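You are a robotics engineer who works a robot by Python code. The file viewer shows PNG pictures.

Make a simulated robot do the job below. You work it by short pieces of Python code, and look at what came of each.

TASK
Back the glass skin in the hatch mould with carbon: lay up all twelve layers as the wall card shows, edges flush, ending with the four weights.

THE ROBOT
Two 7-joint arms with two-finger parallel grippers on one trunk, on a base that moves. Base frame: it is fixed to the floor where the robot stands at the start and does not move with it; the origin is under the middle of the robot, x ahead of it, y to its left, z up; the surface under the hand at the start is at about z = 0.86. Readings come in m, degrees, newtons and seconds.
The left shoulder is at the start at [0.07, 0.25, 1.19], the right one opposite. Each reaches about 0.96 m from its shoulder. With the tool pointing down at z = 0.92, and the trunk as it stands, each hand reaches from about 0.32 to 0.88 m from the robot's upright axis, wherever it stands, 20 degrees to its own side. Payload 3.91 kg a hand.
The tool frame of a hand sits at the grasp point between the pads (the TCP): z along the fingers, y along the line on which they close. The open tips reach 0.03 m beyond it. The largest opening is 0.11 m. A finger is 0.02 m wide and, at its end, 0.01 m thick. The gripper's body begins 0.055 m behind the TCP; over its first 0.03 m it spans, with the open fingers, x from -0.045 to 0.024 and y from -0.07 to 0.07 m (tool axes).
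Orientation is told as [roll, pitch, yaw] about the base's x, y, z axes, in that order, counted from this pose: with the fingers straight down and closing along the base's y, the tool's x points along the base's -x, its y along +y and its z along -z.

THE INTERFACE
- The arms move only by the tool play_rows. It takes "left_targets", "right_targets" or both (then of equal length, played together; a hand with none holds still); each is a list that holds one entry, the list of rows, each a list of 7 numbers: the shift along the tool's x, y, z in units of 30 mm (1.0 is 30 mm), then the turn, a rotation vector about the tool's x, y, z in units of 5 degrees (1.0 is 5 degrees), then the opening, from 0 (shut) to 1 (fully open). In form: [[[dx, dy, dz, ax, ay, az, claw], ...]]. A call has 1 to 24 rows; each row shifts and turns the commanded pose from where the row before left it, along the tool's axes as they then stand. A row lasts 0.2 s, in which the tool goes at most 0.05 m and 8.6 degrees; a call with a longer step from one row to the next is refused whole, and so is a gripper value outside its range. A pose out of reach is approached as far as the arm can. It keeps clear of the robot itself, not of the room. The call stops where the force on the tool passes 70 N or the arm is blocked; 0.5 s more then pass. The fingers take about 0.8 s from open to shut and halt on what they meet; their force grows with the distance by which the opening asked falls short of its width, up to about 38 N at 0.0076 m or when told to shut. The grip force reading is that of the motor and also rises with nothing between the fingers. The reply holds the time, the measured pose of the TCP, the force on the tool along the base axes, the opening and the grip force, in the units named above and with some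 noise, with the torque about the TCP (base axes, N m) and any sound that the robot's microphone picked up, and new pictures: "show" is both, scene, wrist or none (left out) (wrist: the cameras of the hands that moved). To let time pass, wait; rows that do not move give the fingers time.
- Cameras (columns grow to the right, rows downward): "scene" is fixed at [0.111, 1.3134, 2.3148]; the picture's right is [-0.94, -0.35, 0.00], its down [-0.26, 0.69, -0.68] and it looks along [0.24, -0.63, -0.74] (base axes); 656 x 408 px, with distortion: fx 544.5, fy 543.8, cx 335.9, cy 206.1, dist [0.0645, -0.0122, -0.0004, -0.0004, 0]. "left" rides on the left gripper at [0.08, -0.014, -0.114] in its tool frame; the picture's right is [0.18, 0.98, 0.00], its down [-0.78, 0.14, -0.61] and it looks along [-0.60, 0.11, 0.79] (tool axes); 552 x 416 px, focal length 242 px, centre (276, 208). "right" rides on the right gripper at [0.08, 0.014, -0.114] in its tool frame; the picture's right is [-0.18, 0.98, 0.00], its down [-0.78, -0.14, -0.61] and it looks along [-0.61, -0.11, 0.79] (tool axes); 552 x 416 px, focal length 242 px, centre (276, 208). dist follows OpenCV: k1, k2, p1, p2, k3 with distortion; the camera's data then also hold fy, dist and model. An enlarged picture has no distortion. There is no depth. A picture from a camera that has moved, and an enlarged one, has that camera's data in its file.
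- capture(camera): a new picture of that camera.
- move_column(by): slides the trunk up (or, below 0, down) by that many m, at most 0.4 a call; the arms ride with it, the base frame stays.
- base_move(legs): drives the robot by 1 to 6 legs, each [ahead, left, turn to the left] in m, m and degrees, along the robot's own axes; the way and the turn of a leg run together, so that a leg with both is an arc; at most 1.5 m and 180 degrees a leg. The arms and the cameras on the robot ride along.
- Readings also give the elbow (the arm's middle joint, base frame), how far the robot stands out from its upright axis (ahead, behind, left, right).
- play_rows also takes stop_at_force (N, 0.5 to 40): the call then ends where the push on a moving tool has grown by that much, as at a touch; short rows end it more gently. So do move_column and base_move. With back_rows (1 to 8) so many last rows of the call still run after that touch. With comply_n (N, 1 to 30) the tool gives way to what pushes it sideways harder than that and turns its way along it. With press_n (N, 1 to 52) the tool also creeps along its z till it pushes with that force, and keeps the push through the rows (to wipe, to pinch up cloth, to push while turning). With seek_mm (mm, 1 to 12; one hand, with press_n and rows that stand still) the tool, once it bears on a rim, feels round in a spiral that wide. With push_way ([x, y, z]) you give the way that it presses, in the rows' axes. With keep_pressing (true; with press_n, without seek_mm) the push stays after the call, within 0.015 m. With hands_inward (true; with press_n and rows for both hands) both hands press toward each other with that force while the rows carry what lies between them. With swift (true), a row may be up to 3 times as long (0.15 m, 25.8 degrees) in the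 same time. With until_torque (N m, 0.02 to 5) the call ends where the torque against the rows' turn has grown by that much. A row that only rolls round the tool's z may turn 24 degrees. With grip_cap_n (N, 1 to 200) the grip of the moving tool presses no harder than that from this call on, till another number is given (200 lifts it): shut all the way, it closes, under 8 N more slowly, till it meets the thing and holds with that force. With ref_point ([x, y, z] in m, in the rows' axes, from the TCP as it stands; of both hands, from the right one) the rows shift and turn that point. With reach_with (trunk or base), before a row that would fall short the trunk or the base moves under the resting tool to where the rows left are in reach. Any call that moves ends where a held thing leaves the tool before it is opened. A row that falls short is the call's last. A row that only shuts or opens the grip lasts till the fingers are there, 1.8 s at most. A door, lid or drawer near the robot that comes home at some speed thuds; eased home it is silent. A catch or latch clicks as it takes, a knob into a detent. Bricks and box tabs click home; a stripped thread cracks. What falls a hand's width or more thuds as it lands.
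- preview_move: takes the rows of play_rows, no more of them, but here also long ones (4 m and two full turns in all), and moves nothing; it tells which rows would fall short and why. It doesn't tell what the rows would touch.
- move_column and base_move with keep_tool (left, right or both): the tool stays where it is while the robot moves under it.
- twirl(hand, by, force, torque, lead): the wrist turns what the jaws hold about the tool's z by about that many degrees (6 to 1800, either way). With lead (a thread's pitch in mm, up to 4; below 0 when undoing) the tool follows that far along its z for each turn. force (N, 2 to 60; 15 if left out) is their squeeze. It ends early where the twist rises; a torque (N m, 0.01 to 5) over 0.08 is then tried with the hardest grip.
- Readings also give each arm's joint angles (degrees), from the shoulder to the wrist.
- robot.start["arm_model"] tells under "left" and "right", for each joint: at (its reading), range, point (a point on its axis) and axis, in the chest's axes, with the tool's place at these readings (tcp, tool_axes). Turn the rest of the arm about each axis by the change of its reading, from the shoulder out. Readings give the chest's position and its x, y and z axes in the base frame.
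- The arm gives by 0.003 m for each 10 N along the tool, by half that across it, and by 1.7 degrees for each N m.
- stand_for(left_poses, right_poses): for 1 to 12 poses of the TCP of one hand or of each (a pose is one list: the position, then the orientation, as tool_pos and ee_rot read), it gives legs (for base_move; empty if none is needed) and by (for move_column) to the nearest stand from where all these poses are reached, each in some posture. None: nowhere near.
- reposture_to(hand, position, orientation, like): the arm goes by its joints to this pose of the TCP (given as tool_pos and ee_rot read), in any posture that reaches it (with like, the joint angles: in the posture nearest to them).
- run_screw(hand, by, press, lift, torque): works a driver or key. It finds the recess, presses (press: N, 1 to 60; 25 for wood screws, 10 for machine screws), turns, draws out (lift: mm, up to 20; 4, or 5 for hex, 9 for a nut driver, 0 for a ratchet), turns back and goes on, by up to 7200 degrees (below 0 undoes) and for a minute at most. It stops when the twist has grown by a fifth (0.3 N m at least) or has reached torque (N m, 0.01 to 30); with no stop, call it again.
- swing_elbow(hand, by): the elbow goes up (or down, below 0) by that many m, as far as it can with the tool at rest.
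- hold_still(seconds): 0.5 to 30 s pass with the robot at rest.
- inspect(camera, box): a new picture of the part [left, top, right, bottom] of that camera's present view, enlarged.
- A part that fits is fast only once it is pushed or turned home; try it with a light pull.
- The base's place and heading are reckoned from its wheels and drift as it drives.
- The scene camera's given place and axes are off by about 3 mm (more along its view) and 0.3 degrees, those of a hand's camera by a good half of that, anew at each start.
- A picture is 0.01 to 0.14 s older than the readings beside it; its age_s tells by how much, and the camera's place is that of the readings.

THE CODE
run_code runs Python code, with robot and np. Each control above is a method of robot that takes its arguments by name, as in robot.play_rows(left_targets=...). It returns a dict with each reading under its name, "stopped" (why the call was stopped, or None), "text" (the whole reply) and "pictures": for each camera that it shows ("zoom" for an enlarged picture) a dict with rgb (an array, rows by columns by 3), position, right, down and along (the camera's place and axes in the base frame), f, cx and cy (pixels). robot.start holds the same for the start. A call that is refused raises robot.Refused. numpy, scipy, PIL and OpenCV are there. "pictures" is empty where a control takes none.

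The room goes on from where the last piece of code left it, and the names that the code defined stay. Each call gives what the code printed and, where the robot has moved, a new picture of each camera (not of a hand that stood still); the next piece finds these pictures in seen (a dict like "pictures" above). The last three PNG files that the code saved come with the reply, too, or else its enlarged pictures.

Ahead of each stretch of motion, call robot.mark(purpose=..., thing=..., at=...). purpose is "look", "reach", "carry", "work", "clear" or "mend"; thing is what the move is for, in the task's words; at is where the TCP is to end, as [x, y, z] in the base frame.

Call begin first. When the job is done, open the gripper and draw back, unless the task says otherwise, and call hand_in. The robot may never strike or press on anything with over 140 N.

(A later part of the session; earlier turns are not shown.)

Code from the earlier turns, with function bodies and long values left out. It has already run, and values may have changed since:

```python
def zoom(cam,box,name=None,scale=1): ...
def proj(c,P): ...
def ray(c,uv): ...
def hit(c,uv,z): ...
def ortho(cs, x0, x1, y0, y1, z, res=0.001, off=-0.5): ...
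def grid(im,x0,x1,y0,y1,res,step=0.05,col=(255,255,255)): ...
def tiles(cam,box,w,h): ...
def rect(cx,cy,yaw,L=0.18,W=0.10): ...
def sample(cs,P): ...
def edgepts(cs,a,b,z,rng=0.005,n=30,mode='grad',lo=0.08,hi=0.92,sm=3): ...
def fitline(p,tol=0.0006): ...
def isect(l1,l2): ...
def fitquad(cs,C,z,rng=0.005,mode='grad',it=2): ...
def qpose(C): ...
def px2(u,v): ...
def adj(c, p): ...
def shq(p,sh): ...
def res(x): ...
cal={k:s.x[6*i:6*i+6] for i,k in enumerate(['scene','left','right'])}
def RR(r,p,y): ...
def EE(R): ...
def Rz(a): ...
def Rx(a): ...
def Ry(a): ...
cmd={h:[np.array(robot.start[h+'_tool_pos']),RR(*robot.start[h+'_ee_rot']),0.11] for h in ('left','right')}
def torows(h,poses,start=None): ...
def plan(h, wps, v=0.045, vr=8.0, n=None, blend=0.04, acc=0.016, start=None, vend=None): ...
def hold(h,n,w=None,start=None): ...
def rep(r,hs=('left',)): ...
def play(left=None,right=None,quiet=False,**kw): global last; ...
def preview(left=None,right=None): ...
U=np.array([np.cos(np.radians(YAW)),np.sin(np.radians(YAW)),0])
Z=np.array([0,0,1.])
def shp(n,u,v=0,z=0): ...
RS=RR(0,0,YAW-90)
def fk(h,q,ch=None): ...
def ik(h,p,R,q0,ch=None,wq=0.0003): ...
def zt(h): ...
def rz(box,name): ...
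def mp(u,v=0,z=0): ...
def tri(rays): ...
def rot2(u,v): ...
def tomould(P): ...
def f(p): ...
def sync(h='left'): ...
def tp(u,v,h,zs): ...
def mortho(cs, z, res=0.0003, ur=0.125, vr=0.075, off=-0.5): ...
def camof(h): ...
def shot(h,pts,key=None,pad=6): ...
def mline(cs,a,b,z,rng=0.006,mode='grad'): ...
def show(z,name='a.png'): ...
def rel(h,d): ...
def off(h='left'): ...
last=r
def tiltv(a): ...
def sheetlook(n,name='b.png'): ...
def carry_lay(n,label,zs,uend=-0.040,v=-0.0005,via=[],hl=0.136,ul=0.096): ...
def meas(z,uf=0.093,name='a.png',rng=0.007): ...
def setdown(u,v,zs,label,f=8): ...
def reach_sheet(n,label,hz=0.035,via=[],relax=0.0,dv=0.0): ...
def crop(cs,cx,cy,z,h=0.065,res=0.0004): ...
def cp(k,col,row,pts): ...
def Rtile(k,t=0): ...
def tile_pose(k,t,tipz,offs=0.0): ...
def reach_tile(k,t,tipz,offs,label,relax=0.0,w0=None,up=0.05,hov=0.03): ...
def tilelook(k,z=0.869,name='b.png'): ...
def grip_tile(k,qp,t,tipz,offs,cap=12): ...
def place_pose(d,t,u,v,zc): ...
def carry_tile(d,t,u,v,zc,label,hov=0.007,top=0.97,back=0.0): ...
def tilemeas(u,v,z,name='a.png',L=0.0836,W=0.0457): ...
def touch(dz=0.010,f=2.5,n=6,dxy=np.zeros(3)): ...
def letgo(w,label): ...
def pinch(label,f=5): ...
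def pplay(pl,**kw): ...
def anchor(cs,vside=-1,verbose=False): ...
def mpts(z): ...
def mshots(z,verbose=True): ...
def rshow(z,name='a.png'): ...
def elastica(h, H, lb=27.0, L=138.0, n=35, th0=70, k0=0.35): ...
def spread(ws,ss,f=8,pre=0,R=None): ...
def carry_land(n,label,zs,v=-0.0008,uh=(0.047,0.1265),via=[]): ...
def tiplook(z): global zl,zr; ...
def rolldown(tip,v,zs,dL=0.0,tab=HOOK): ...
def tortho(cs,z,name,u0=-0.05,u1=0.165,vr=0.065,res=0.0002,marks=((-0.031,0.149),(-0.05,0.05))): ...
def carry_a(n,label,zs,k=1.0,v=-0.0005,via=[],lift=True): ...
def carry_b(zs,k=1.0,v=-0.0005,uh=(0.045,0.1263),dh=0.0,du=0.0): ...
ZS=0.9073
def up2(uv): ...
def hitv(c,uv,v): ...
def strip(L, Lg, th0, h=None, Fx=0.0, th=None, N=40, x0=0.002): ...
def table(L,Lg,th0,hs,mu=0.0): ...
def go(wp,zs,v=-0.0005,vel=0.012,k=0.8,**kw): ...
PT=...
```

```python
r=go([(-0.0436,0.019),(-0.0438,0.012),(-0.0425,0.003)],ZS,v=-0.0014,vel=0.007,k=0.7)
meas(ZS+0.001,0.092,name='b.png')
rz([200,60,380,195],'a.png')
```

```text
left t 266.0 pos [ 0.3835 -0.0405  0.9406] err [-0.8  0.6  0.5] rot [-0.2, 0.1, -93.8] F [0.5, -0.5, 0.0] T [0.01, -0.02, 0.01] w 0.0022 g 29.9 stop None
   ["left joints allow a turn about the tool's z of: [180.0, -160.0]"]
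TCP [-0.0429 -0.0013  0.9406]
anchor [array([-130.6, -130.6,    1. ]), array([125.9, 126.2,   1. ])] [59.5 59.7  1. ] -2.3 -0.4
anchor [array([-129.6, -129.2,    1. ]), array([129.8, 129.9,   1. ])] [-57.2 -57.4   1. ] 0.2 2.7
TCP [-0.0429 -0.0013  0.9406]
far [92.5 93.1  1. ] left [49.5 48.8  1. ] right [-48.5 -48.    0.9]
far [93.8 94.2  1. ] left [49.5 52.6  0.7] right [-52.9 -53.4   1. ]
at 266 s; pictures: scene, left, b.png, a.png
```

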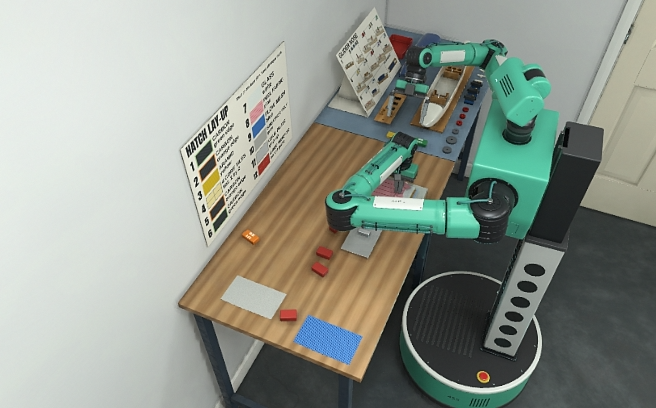

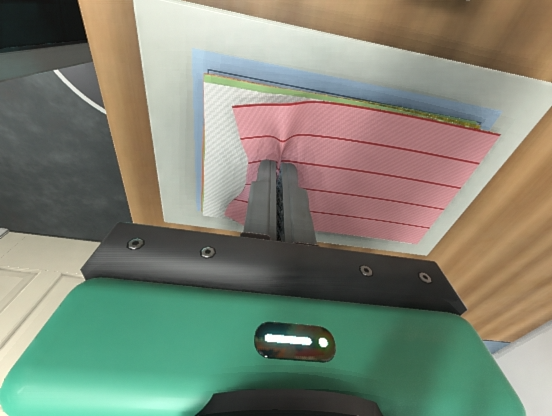

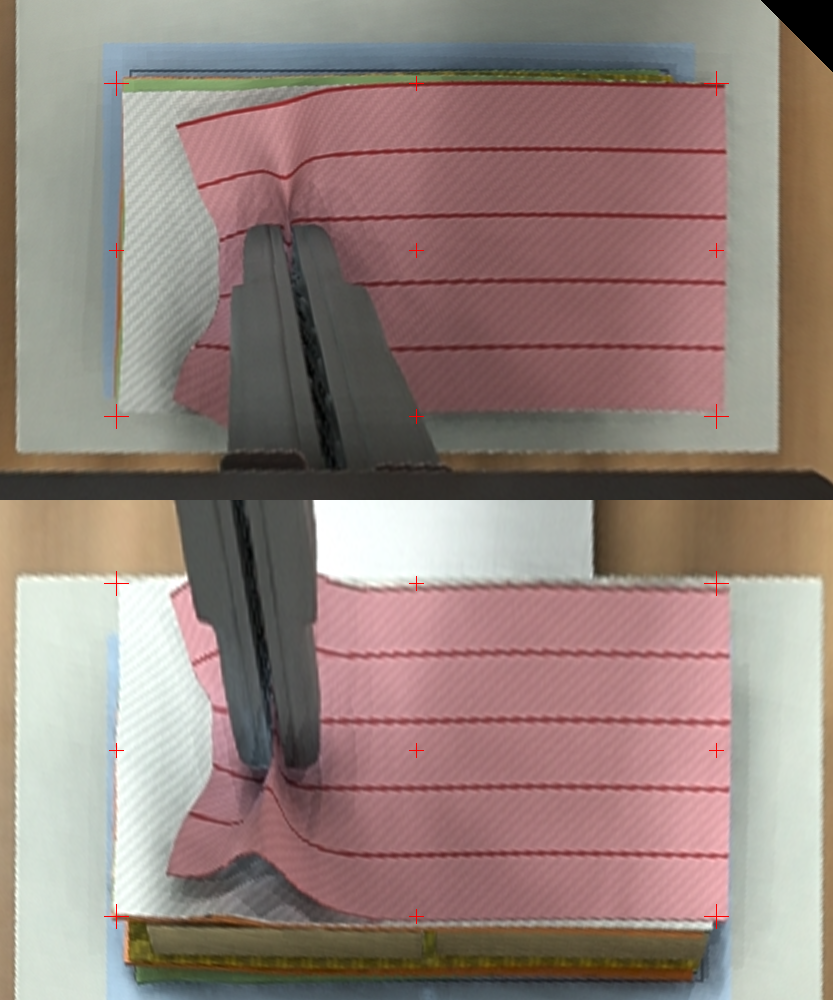

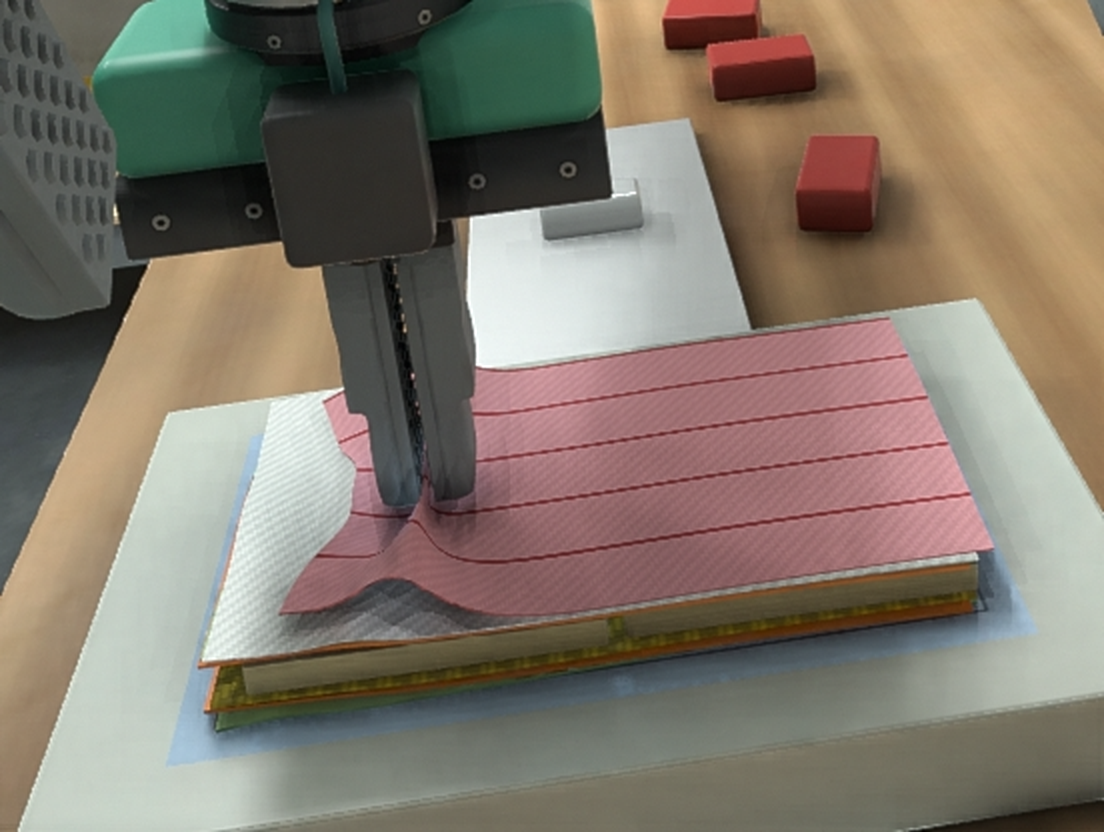

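```python
robot.mark(purpose='work',thing='peel fabric: smooth the fold out',at=(cmd['left'][0]-U*0.018-Z*0.004).tolist())
r=spread([0.007,0.011,0.015,0.019,0.023],[0.002,0.0044,0.0067,0.009,0.0112],pre=3,f=5,R=tiltv(0.9)@RS)
meas(ZS+0.001,0.092,name='b.png')
rz([200,60,380,195],'a.png');rz([205,85,275,140],'c.png')
```

```text
left t 267.9 pos [ 0.3733 -0.0397  0.9359] err [ 0.1  0.8 -4.2] rot [-1.0, -0.1, -93.6] F [0.4, -0.1, 2.9] T [0.02, -0.04, 0.0] w 0.0234 g 0.2 stop None
   ["left joints allow a turn about the tool's z of: [180.0, -160.0]"]
TCP [-0.0531 -0.0011  0.9359]
anchor [array([-129.5, -129.2,    1. ]), array([127.9, 128.3,   1. ])] [60.2 60.2  0.8] -0.6 0.2
anchor [array([-129.5, -129.1,    1. ]), array([129.9, 130. ,   1. ])] [-57.3 -57.5   1. ] 0.3 2.6
TCP [-0.0531 -0.0011  0.9359]
far [92.3 92.8  1. ] left [49.7 49.2  1. ] right [-48.7 -47.9   0.7]
far [93.4 93.6  1. ] left [50.4 52.1  0.6] right [-52.6 -53.2   1. ]
at 268 s; pictures: scene, left, b.png, a.png, c.png
```

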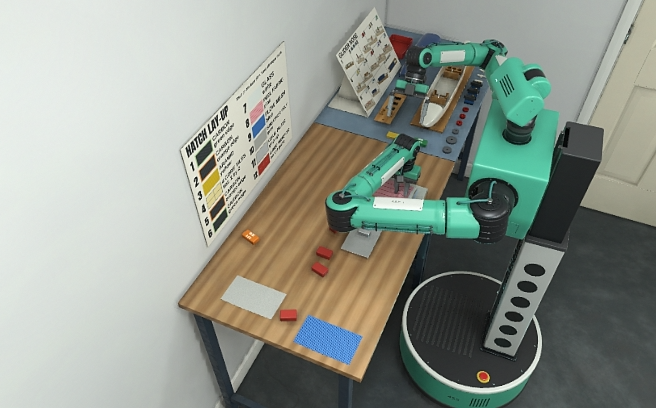

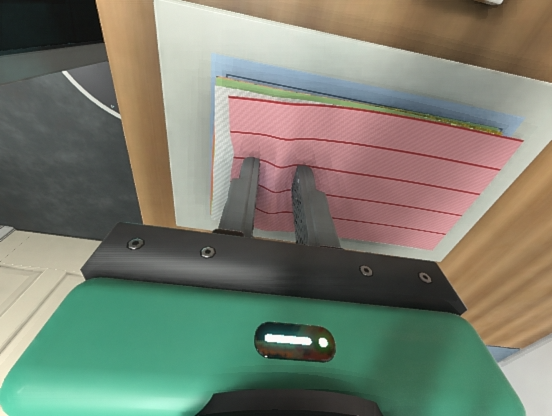

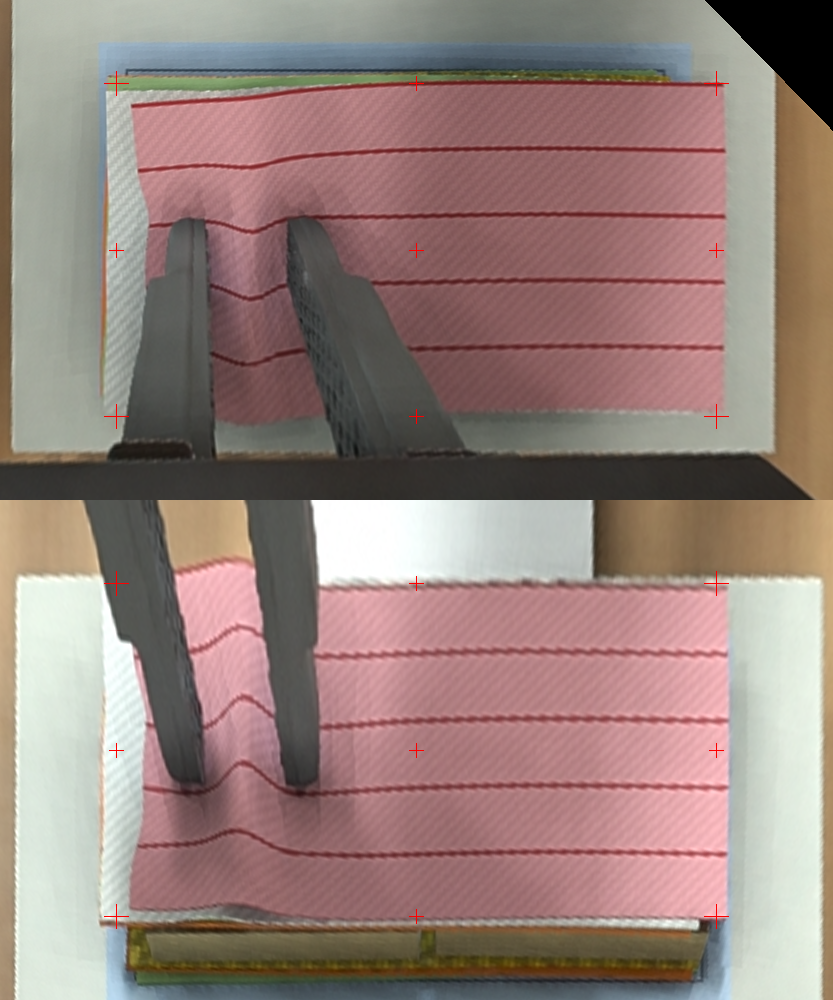

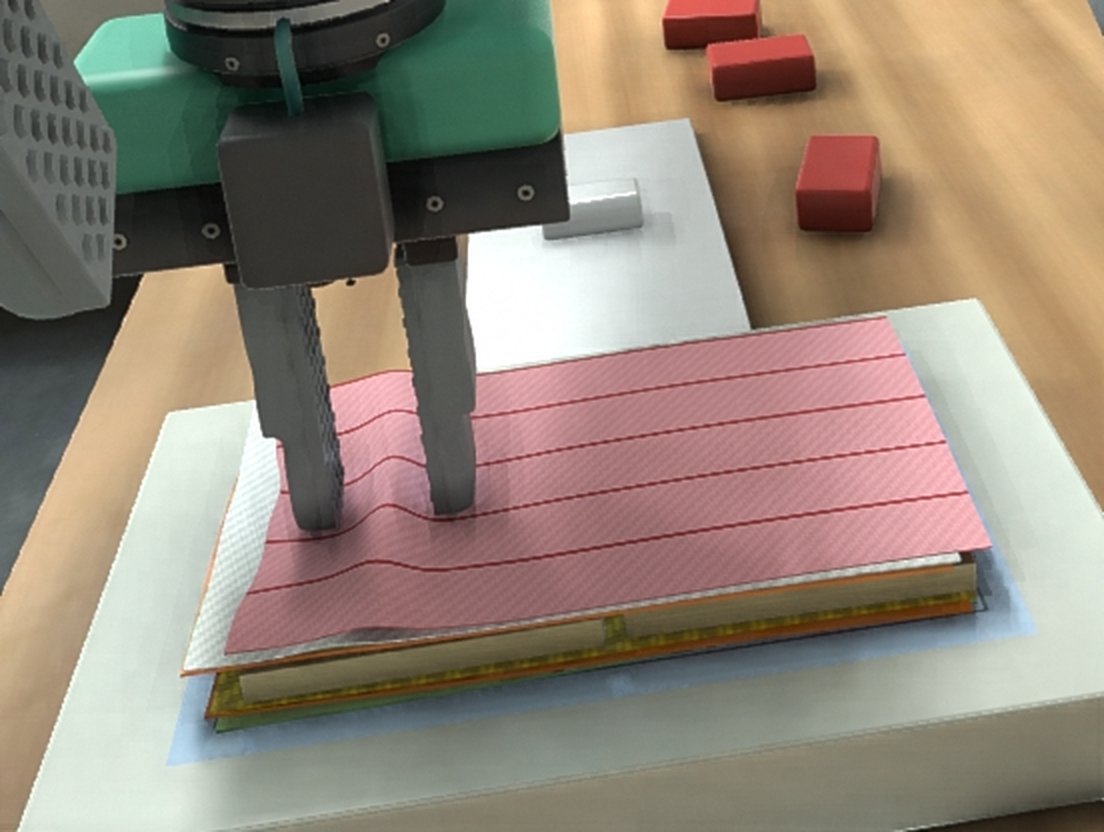

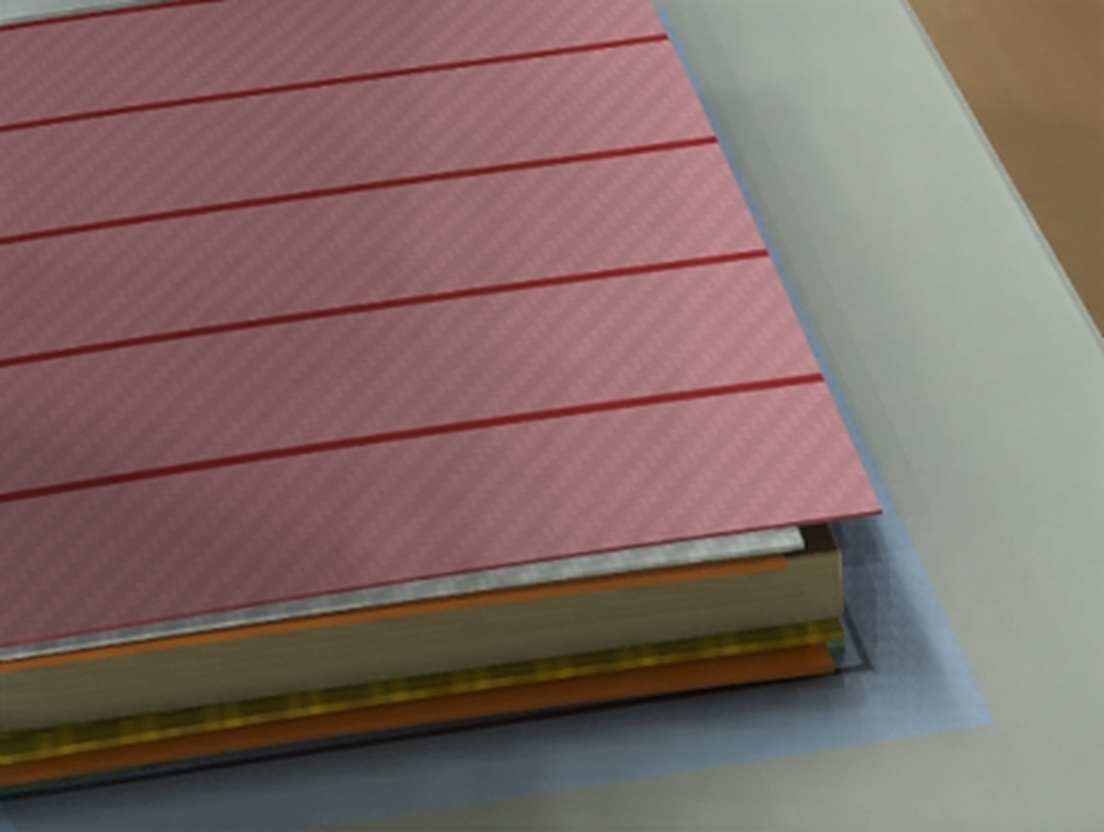

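```python
robot.mark(purpose='mend',thing='plies 5-7: slide forward flush while the peel fabric is spread',at=(cmd['left'][0]+U*0.0018).tolist())
r=spread([0.025,0.027,0.029,0.031],[-0.0006,-0.001,-0.0014,-0.0018],pre=1,f=2.5,R=tiltv(1.5)@RS)
meas(ZS+0.001,0.095,name='b.png')
rz([200,60,380,195],'a.png');rz([205,85,275,140],'c.png')
```

```text
left t 270.0 pos [ 0.3744 -0.0383  0.9373] err [-0.6  2.3  2.3] rot [-1.3, 0.0, -93.5] F [-1.4, -0.3, 3.9] T [0.02, -0.03, 0.04] w 0.0308 g 0.2 stop None
   ["left joints allow a turn about the tool's z of: [180.0, -160.0]"]
TCP [-0.0521  0.0004  0.9373]
anchor [array([-129.1, -129. ,    1. ]), array([129.4, 129.4,   1. ])] [59.9 59.9  0.9] 0.2 -0.1
anchor [array([-129.4, -129.1,    1. ]), array([130. , 130.1,   1. ])] [-57.2 -57.4   1. ] 0.4 2.7
TCP [-0.0521  0.0004  0.9373]
far [97.7 97.6  1. ] left [49.8 50.   1. ] right [-49.3 -47.7   0.7]
far [98.4 98.3  1. ] left [51.  51.9  0.6] right [-52.1 -52.6   1. ]
at 270 s; pictures: scene, left, b.png, a.png, c.png
```

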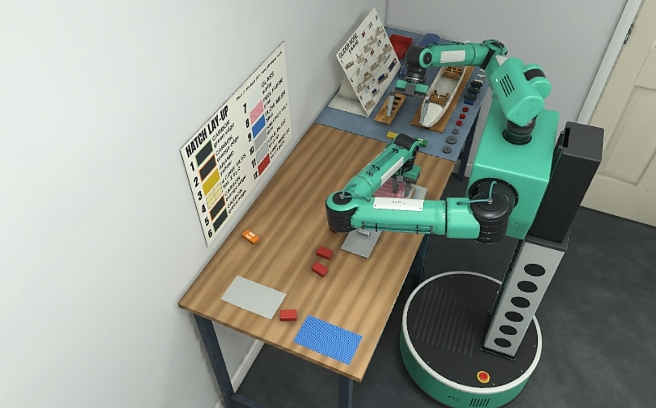

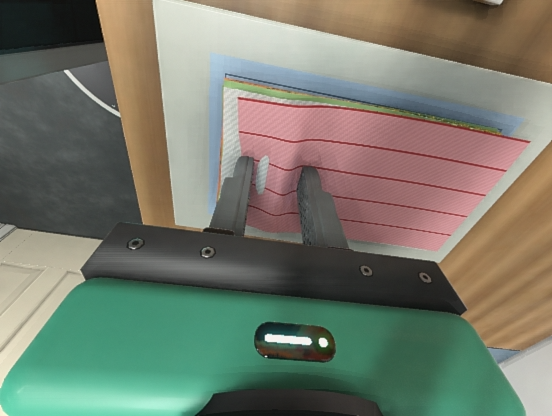

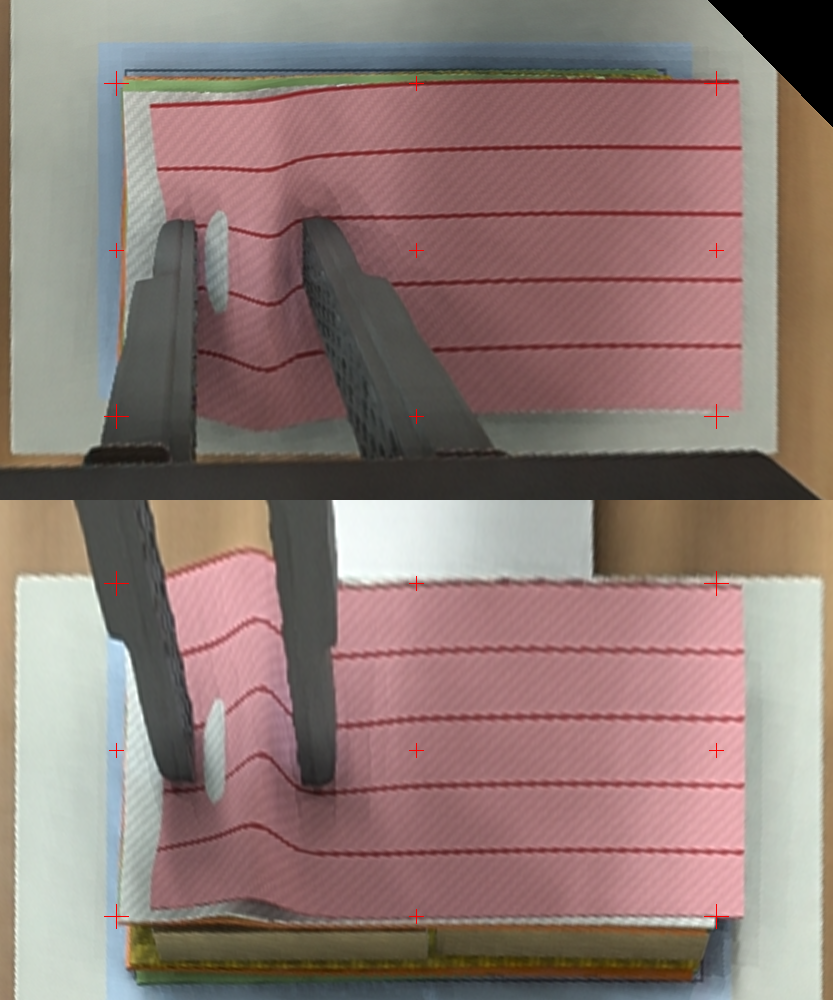

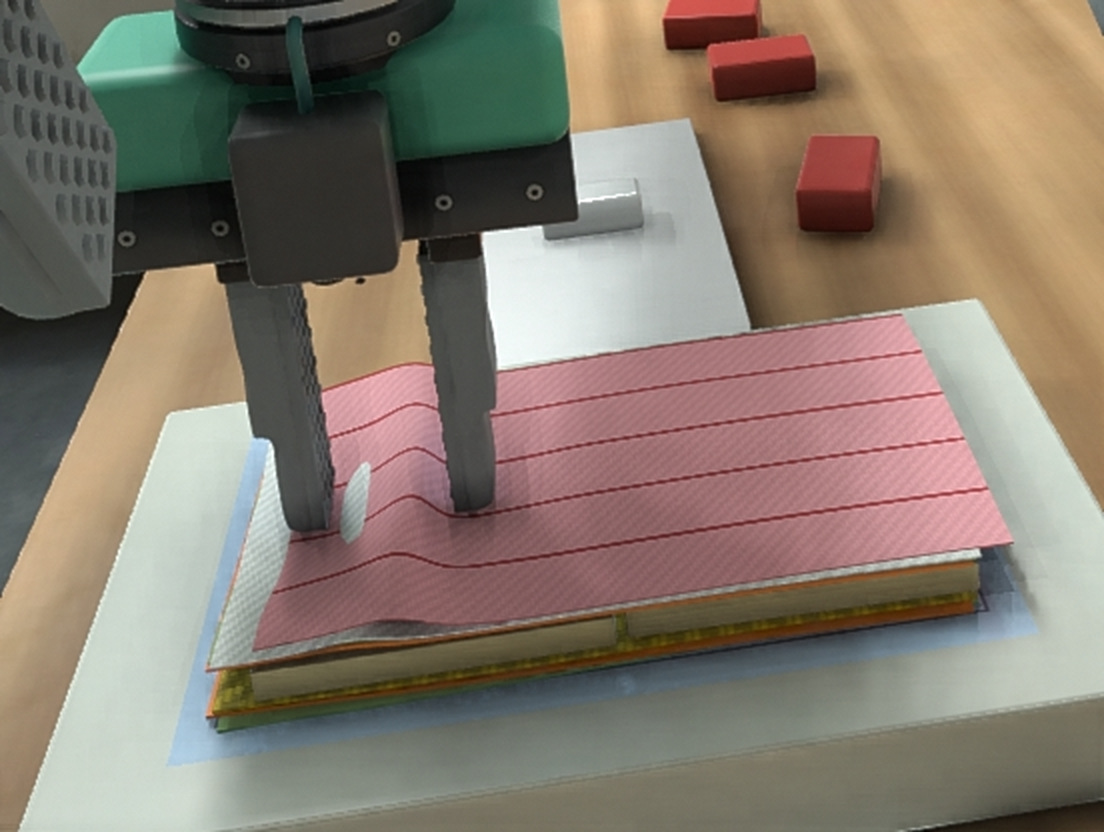

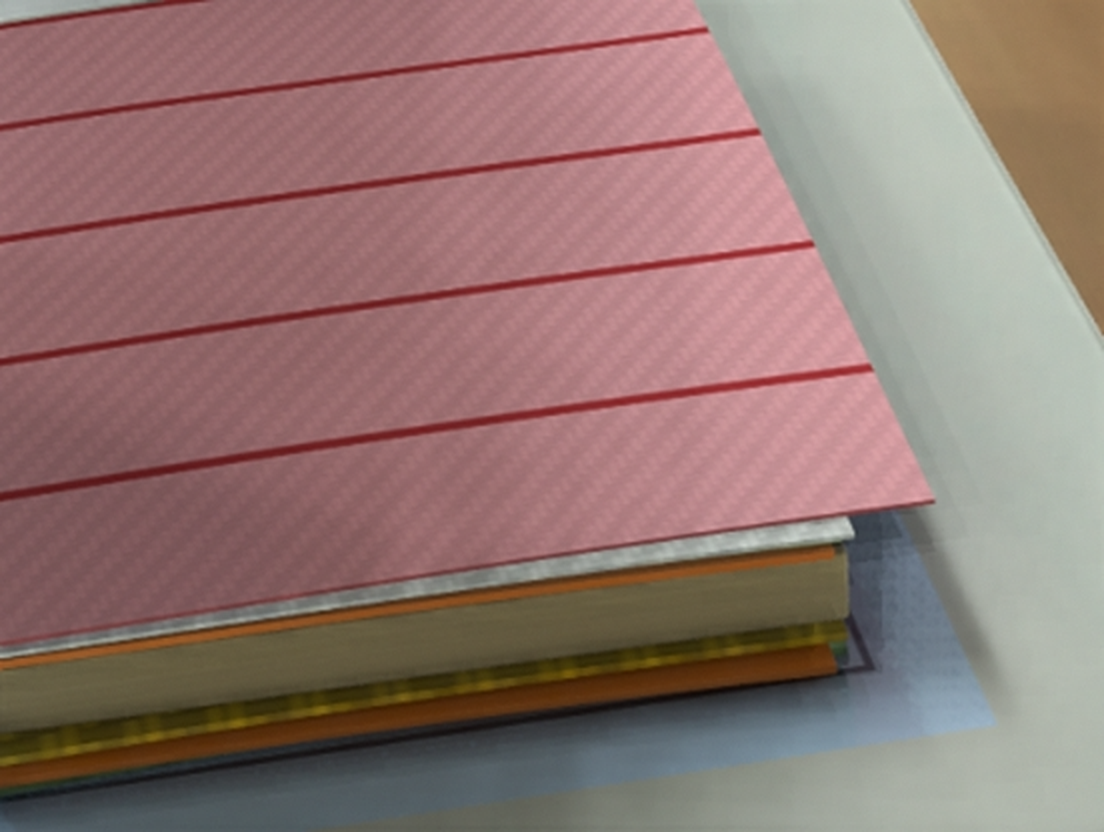

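```python
p,R,w=cmd['left'];p=np.array(last['left_tool_pos']);p[:2]=cmd['left'][0][:2]
tgt=tp(0.122,0,0.014,ZS)
robot.mark(purpose='mend',thing='peel fabric: push its far edge flush',at=tp(0.106,0,-0.005,ZS).tolist())
first=[(p+Z*0.001,R,w),(p+Z*0.004,R,w)]
pl=first+plan('left',[(p+Z*0.03,RS,w),(tp(0.10,0,0.028,ZS),RS,0.012),(tgt,RS,0.012)],v=0.032,acc=0.010,blend=0.015,vend=0.008,start=first[-1])
r=play(left=pl)
meas(ZS+0.001,0.095,name='b.png')
rz([200,60,380,195],'a.png');rz([290,75,370,155],'c.png')
```

```text
left t 272.7 pos [ 0.5485 -0.0482  0.9505] err [ 0.3  0.9 -0.8] rot [-0.3, 0.2, -93.7] F [-0.4, 0.1, -0.7] T [-0.06, 0.01, -0.02] w 0.0129 g 0.0 stop None
   ["left joints allow a turn about the tool's z of: [150.0, -190.0]"]
anchor [None, array([129. , 128.8,   1. ])] [58.8 59.   1. ] -1.1 -1.1
anchor [array([-129.5, -129.2,    1. ]), array([130.1, 130.4,   0.8])] [-57.  -57.3   0.9] 0.5 2.9
TCP [0.1223 0.0009 0.9505]
far [97.9 97.7  1. ] left [49.7 49.7  1. ] right [-49.1 -49.3   1. ]
far [97.6 97.6  1. ] left [49.9 51.9  0.7] right [-52.5 -52.8   1. ]
at 273 s; pictures: scene, left, b.png, a.png, c.png
```

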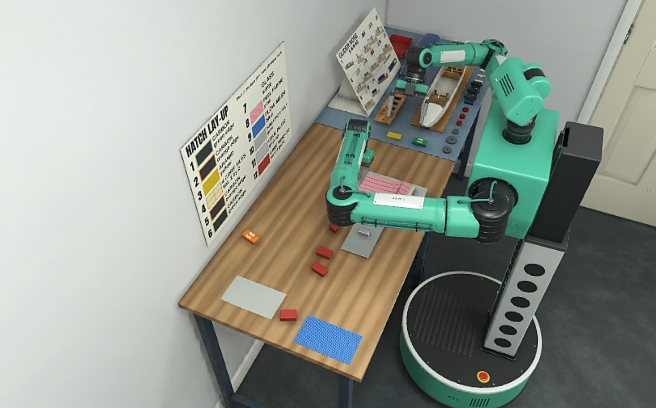

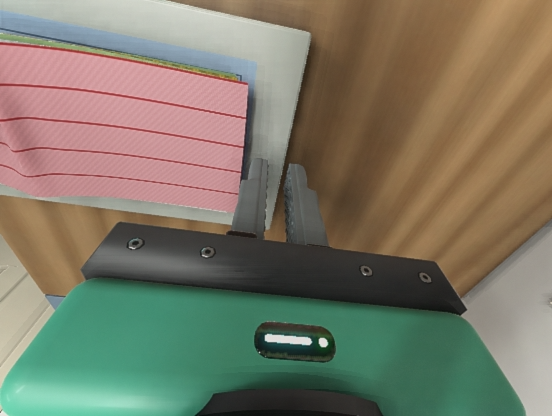

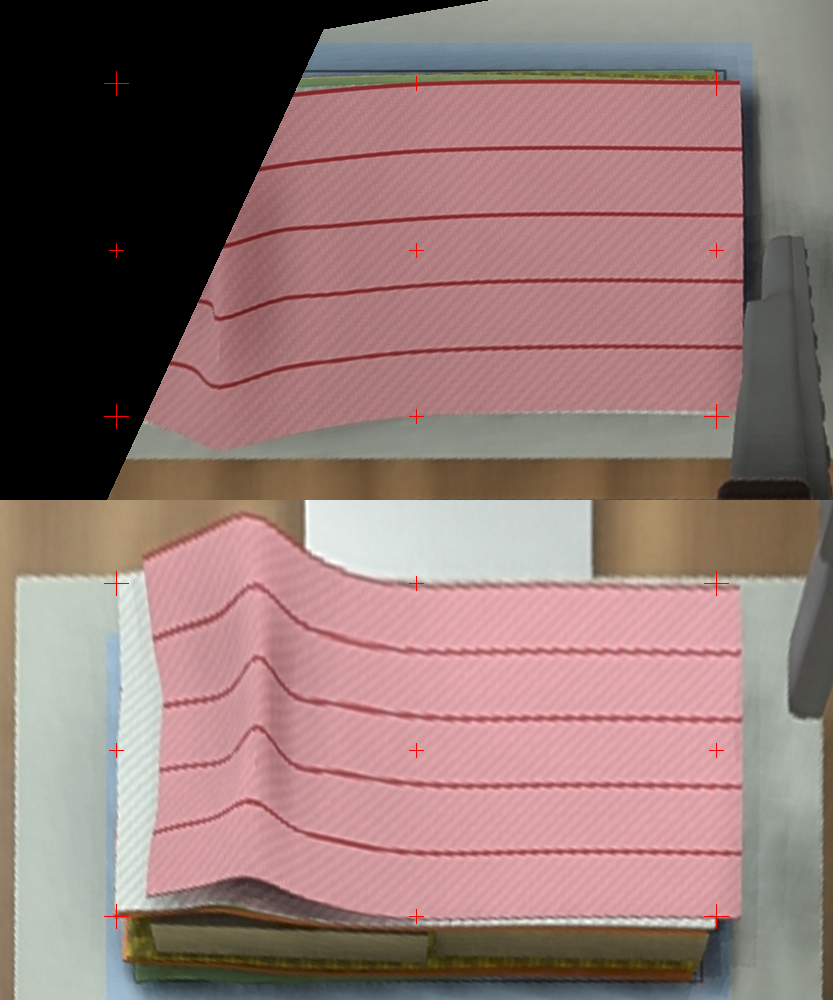

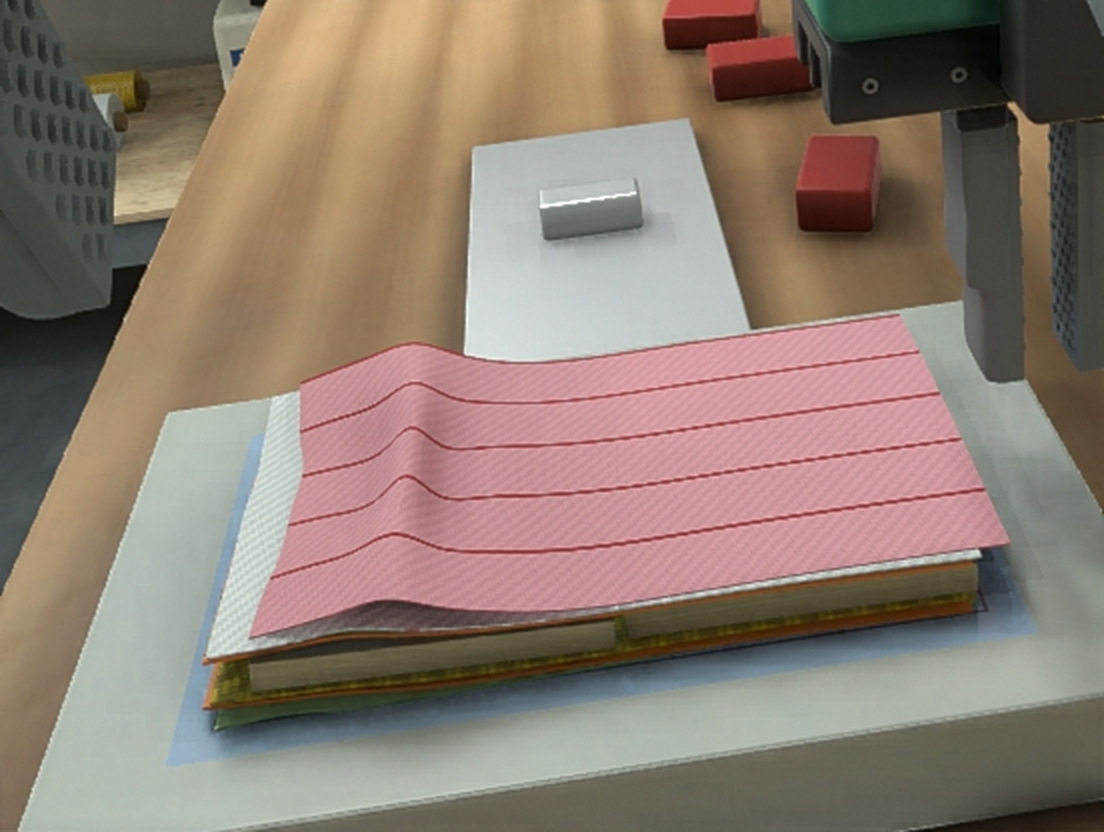

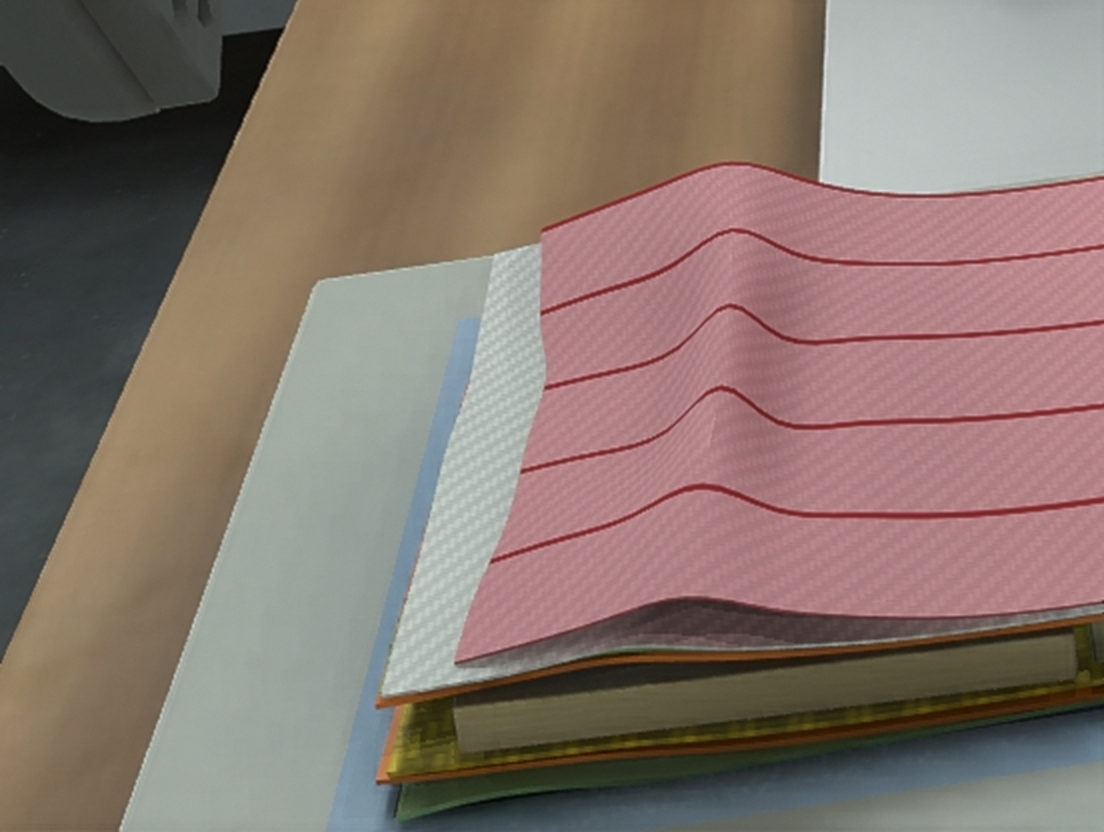

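```python
zz=rz([185,85,255,140],'a.png');zz=adj(zz,cal['rightP']);l,r_=mshots(ZS,False);zz['position']=r_[0]['position']
```

```text
at 273 s; pictures: a.png
```

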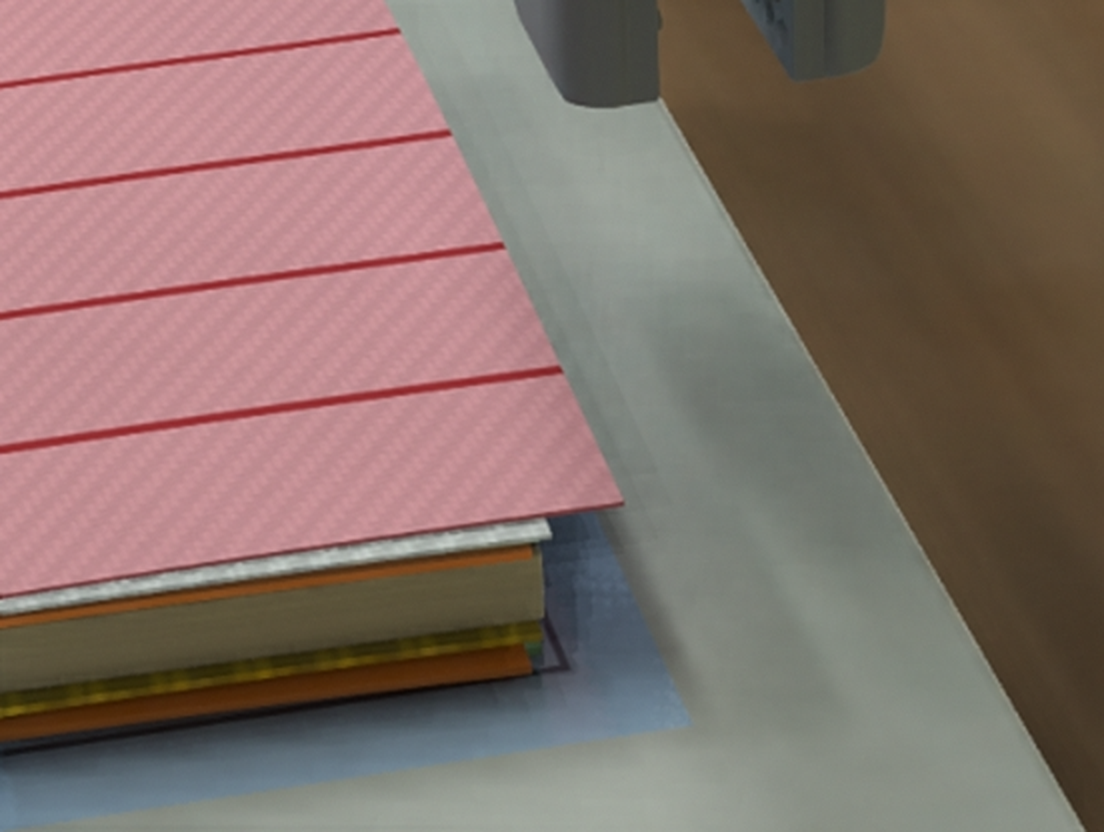

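```python
for uv in [(566,98),(658,97),(795,77),(880,50),(556,50)]: print(uv,tomould(hitv(zz,up2(uv),-0.008)))
print('peel',tomould(hitv(zz,up2((623,502)),-0.049)),'glass',tomould(hitv(zz,up2((551,536)),-0.052)))
def go2(wp,zs,v=0.0,vel=0.012,k=0.8,w=None,acc=0.006,vend=0.004,**kw):
    o=off()*k
    b=plan('left',[(tp(u,v,h,zs)+o,RS,w) for u,h in wp],v=vel,acc=acc,blend=0.004,vend=vend)
    r=play(left=b,**kw);print('TCP',tomould(np.array(last['left_tool_pos'])))
    return r
```

```text
(566, 98) [ 0.1058 -0.008   0.9229]
(658, 97) [ 0.1157 -0.008   0.9214]
(795, 77) [ 0.1305 -0.008   0.9214]
(880, 50) [ 0.1397 -0.008   0.9232]
(556, 50) [ 0.105  -0.008   0.9289]
peel [ 0.0976 -0.049   0.9071] glass [ 0.0897 -0.052   0.9072]
at 273 s; pictures: none, as the robot has not moved
```

```python
r=go2([(0.120,-0.007),(0.1108,-0.007)],ZS,vel=0.006,acc=0.004,vend=0.002)
meas(ZS+0.001,0.095,name='b.png')
rz([200,60,380,195],'a.png');rz([185,85,255,140],'c.png')
```

```text
left t 274.4 pos [ 0.5362 -0.0475  0.9306] err [-0.5  1.6 -0.3] rot [-0.1, 0.2, -93.5] F [-1.0, 0.5, -0.2] T [-0.01, -0.02, -0.02] w 0.0129 g 0.1 stop None
   ["left joints allow a turn about the tool's z of: [160.0, -190.0]"]
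TCP [0.1099 0.0009 0.9306]
anchor [None, array([129.1, 129.2,   0.6])] [60. 60.  1.] -0.9 0.0
anchor [array([-129.5, -129.1,    1. ]), array([130.1, 130.6,   0.7])] [-57.  -57.3   0.9] 0.5 2.9
TCP [0.1099 0.0009 0.9306]
far [94.4 93.7  0.5] left [50.1 50.1  1. ] right [-54. -54.   1.]
far [93.5 94.4  0.6] left [50.3 52.2  0.8] right [-52.4 -52.8   1. ]
at 274 s; pictures: scene, left, b.png, a.png, c.png
```

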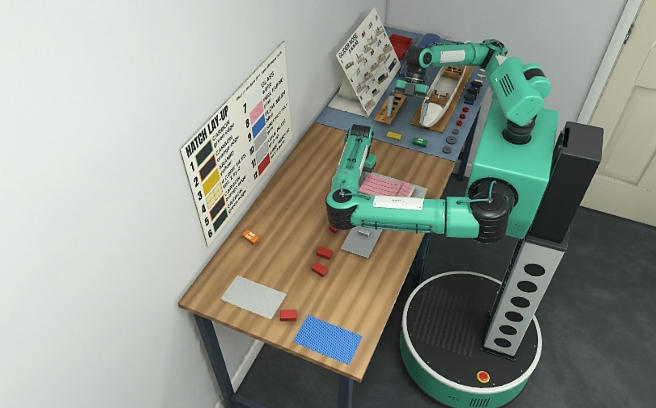

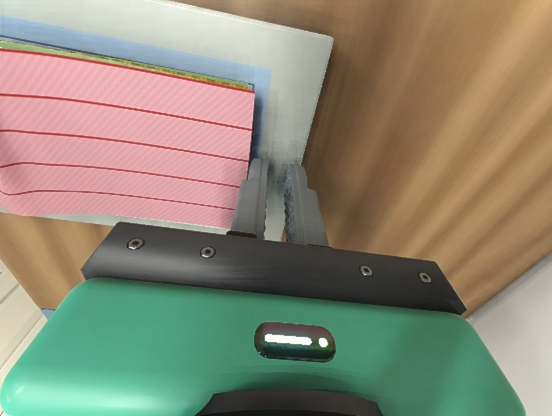

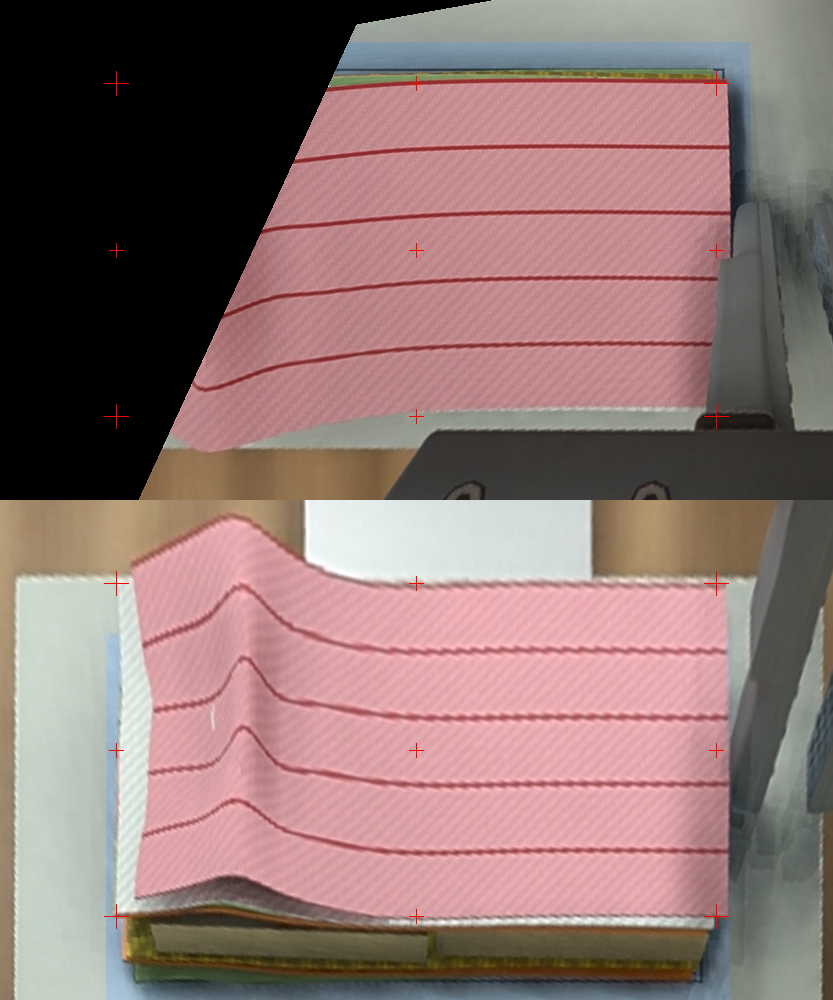

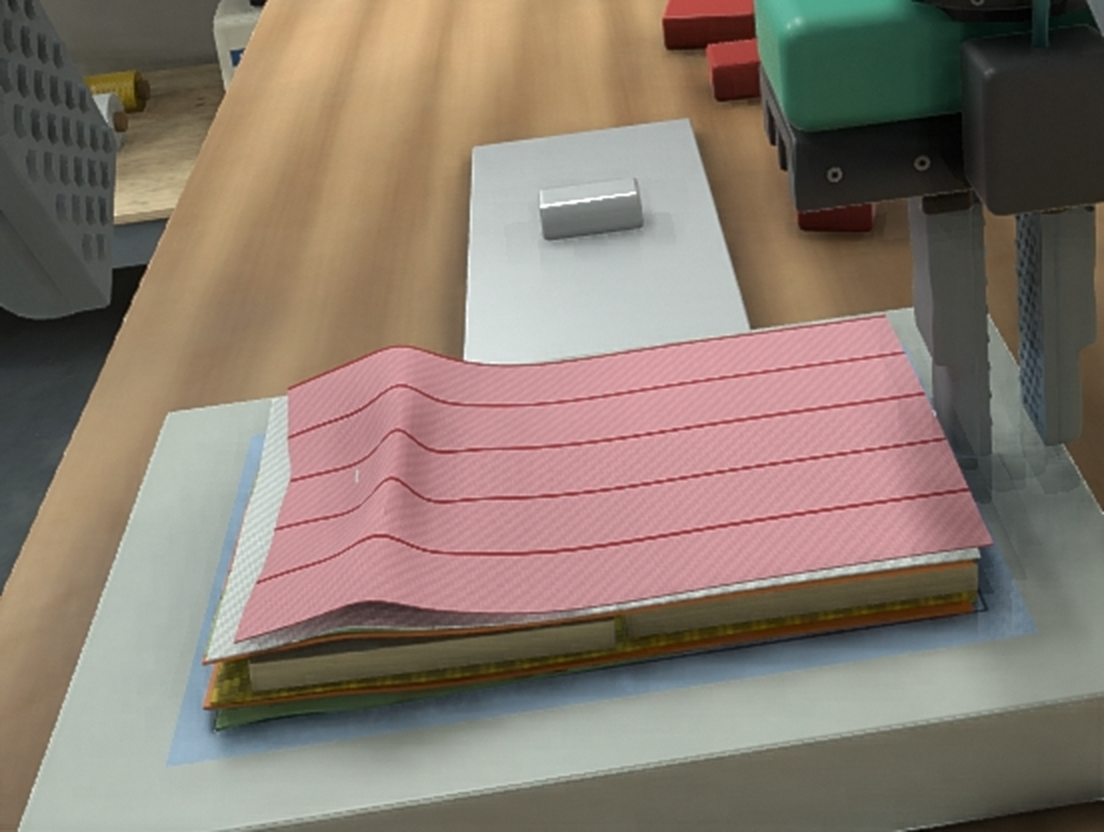

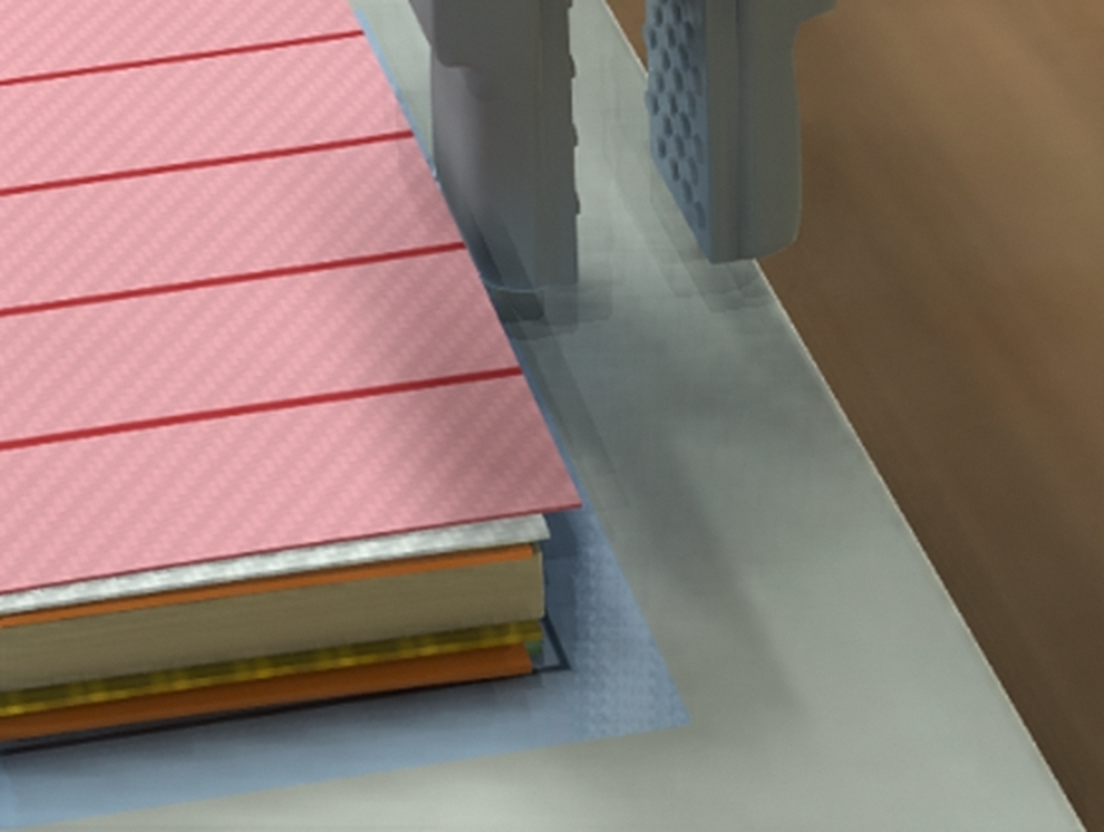

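```python
p=cmd['left'][0].copy()
pl=[(p-U*s+Z*dz,RS,0.012) for s,dz in ((0.0012,0),(0.0025,0),(0.0031,0),(0.0031,0),(0.002,0.0003))]
pl+=plan('left',[(p+U*0.002+Z*0.035,RS,0.008),(tp(-0.055,0,0.036,ZS),RS,0.0),(tp(-0.055,0,0.018,ZS),RS,0.0)],v=0.032,acc=0.010,blend=0.015,vend=0.006,start=pl[-1])
robot.mark(purpose='mend',thing='peel fabric: push flush, then press its ridge flat',at=tp(-0.055,0,0.0,ZS).tolist())
r=play(left=pl)
meas(ZS+0.001,0.092,name='b.png')
rz([200,60,380,195],'a.png')
```

```text
left t 277.9 pos [ 0.3716 -0.0376  0.9555] err [0.1 0.9 0.2] rot [-0.1, -0.2, -93.6] F [-0.2, 0.4, -0.5] T [-0.01, -0.03, 0.02] w 0.0 g 28.7 stop None
   ["left joints allow a turn about the tool's z of: [180.0, -160.0]"]
anchor [array([-130.2, -130.5,    1. ]), array([127.9, 127.6,   1. ])] [60.3 60.9  1. ] -1.3 0.6
anchor [array([-129.6, -129.3,    1. ]), array([129.8, 129.8,   1. ])] [-57.2 -57.4   1. ] 0.2 2.7
TCP [-0.055   0.0009  0.9555]
far [89.9 89.4  1. ] left [50.3 50.4  1. ] right [-49.4 -47.2   0.7]
far [90.4 90.4  1. ] left [50.6 52.5  0.7] right [-52.6 -52.6   1. ]
at 278 s; pictures: scene, left, b.png, a.png
```

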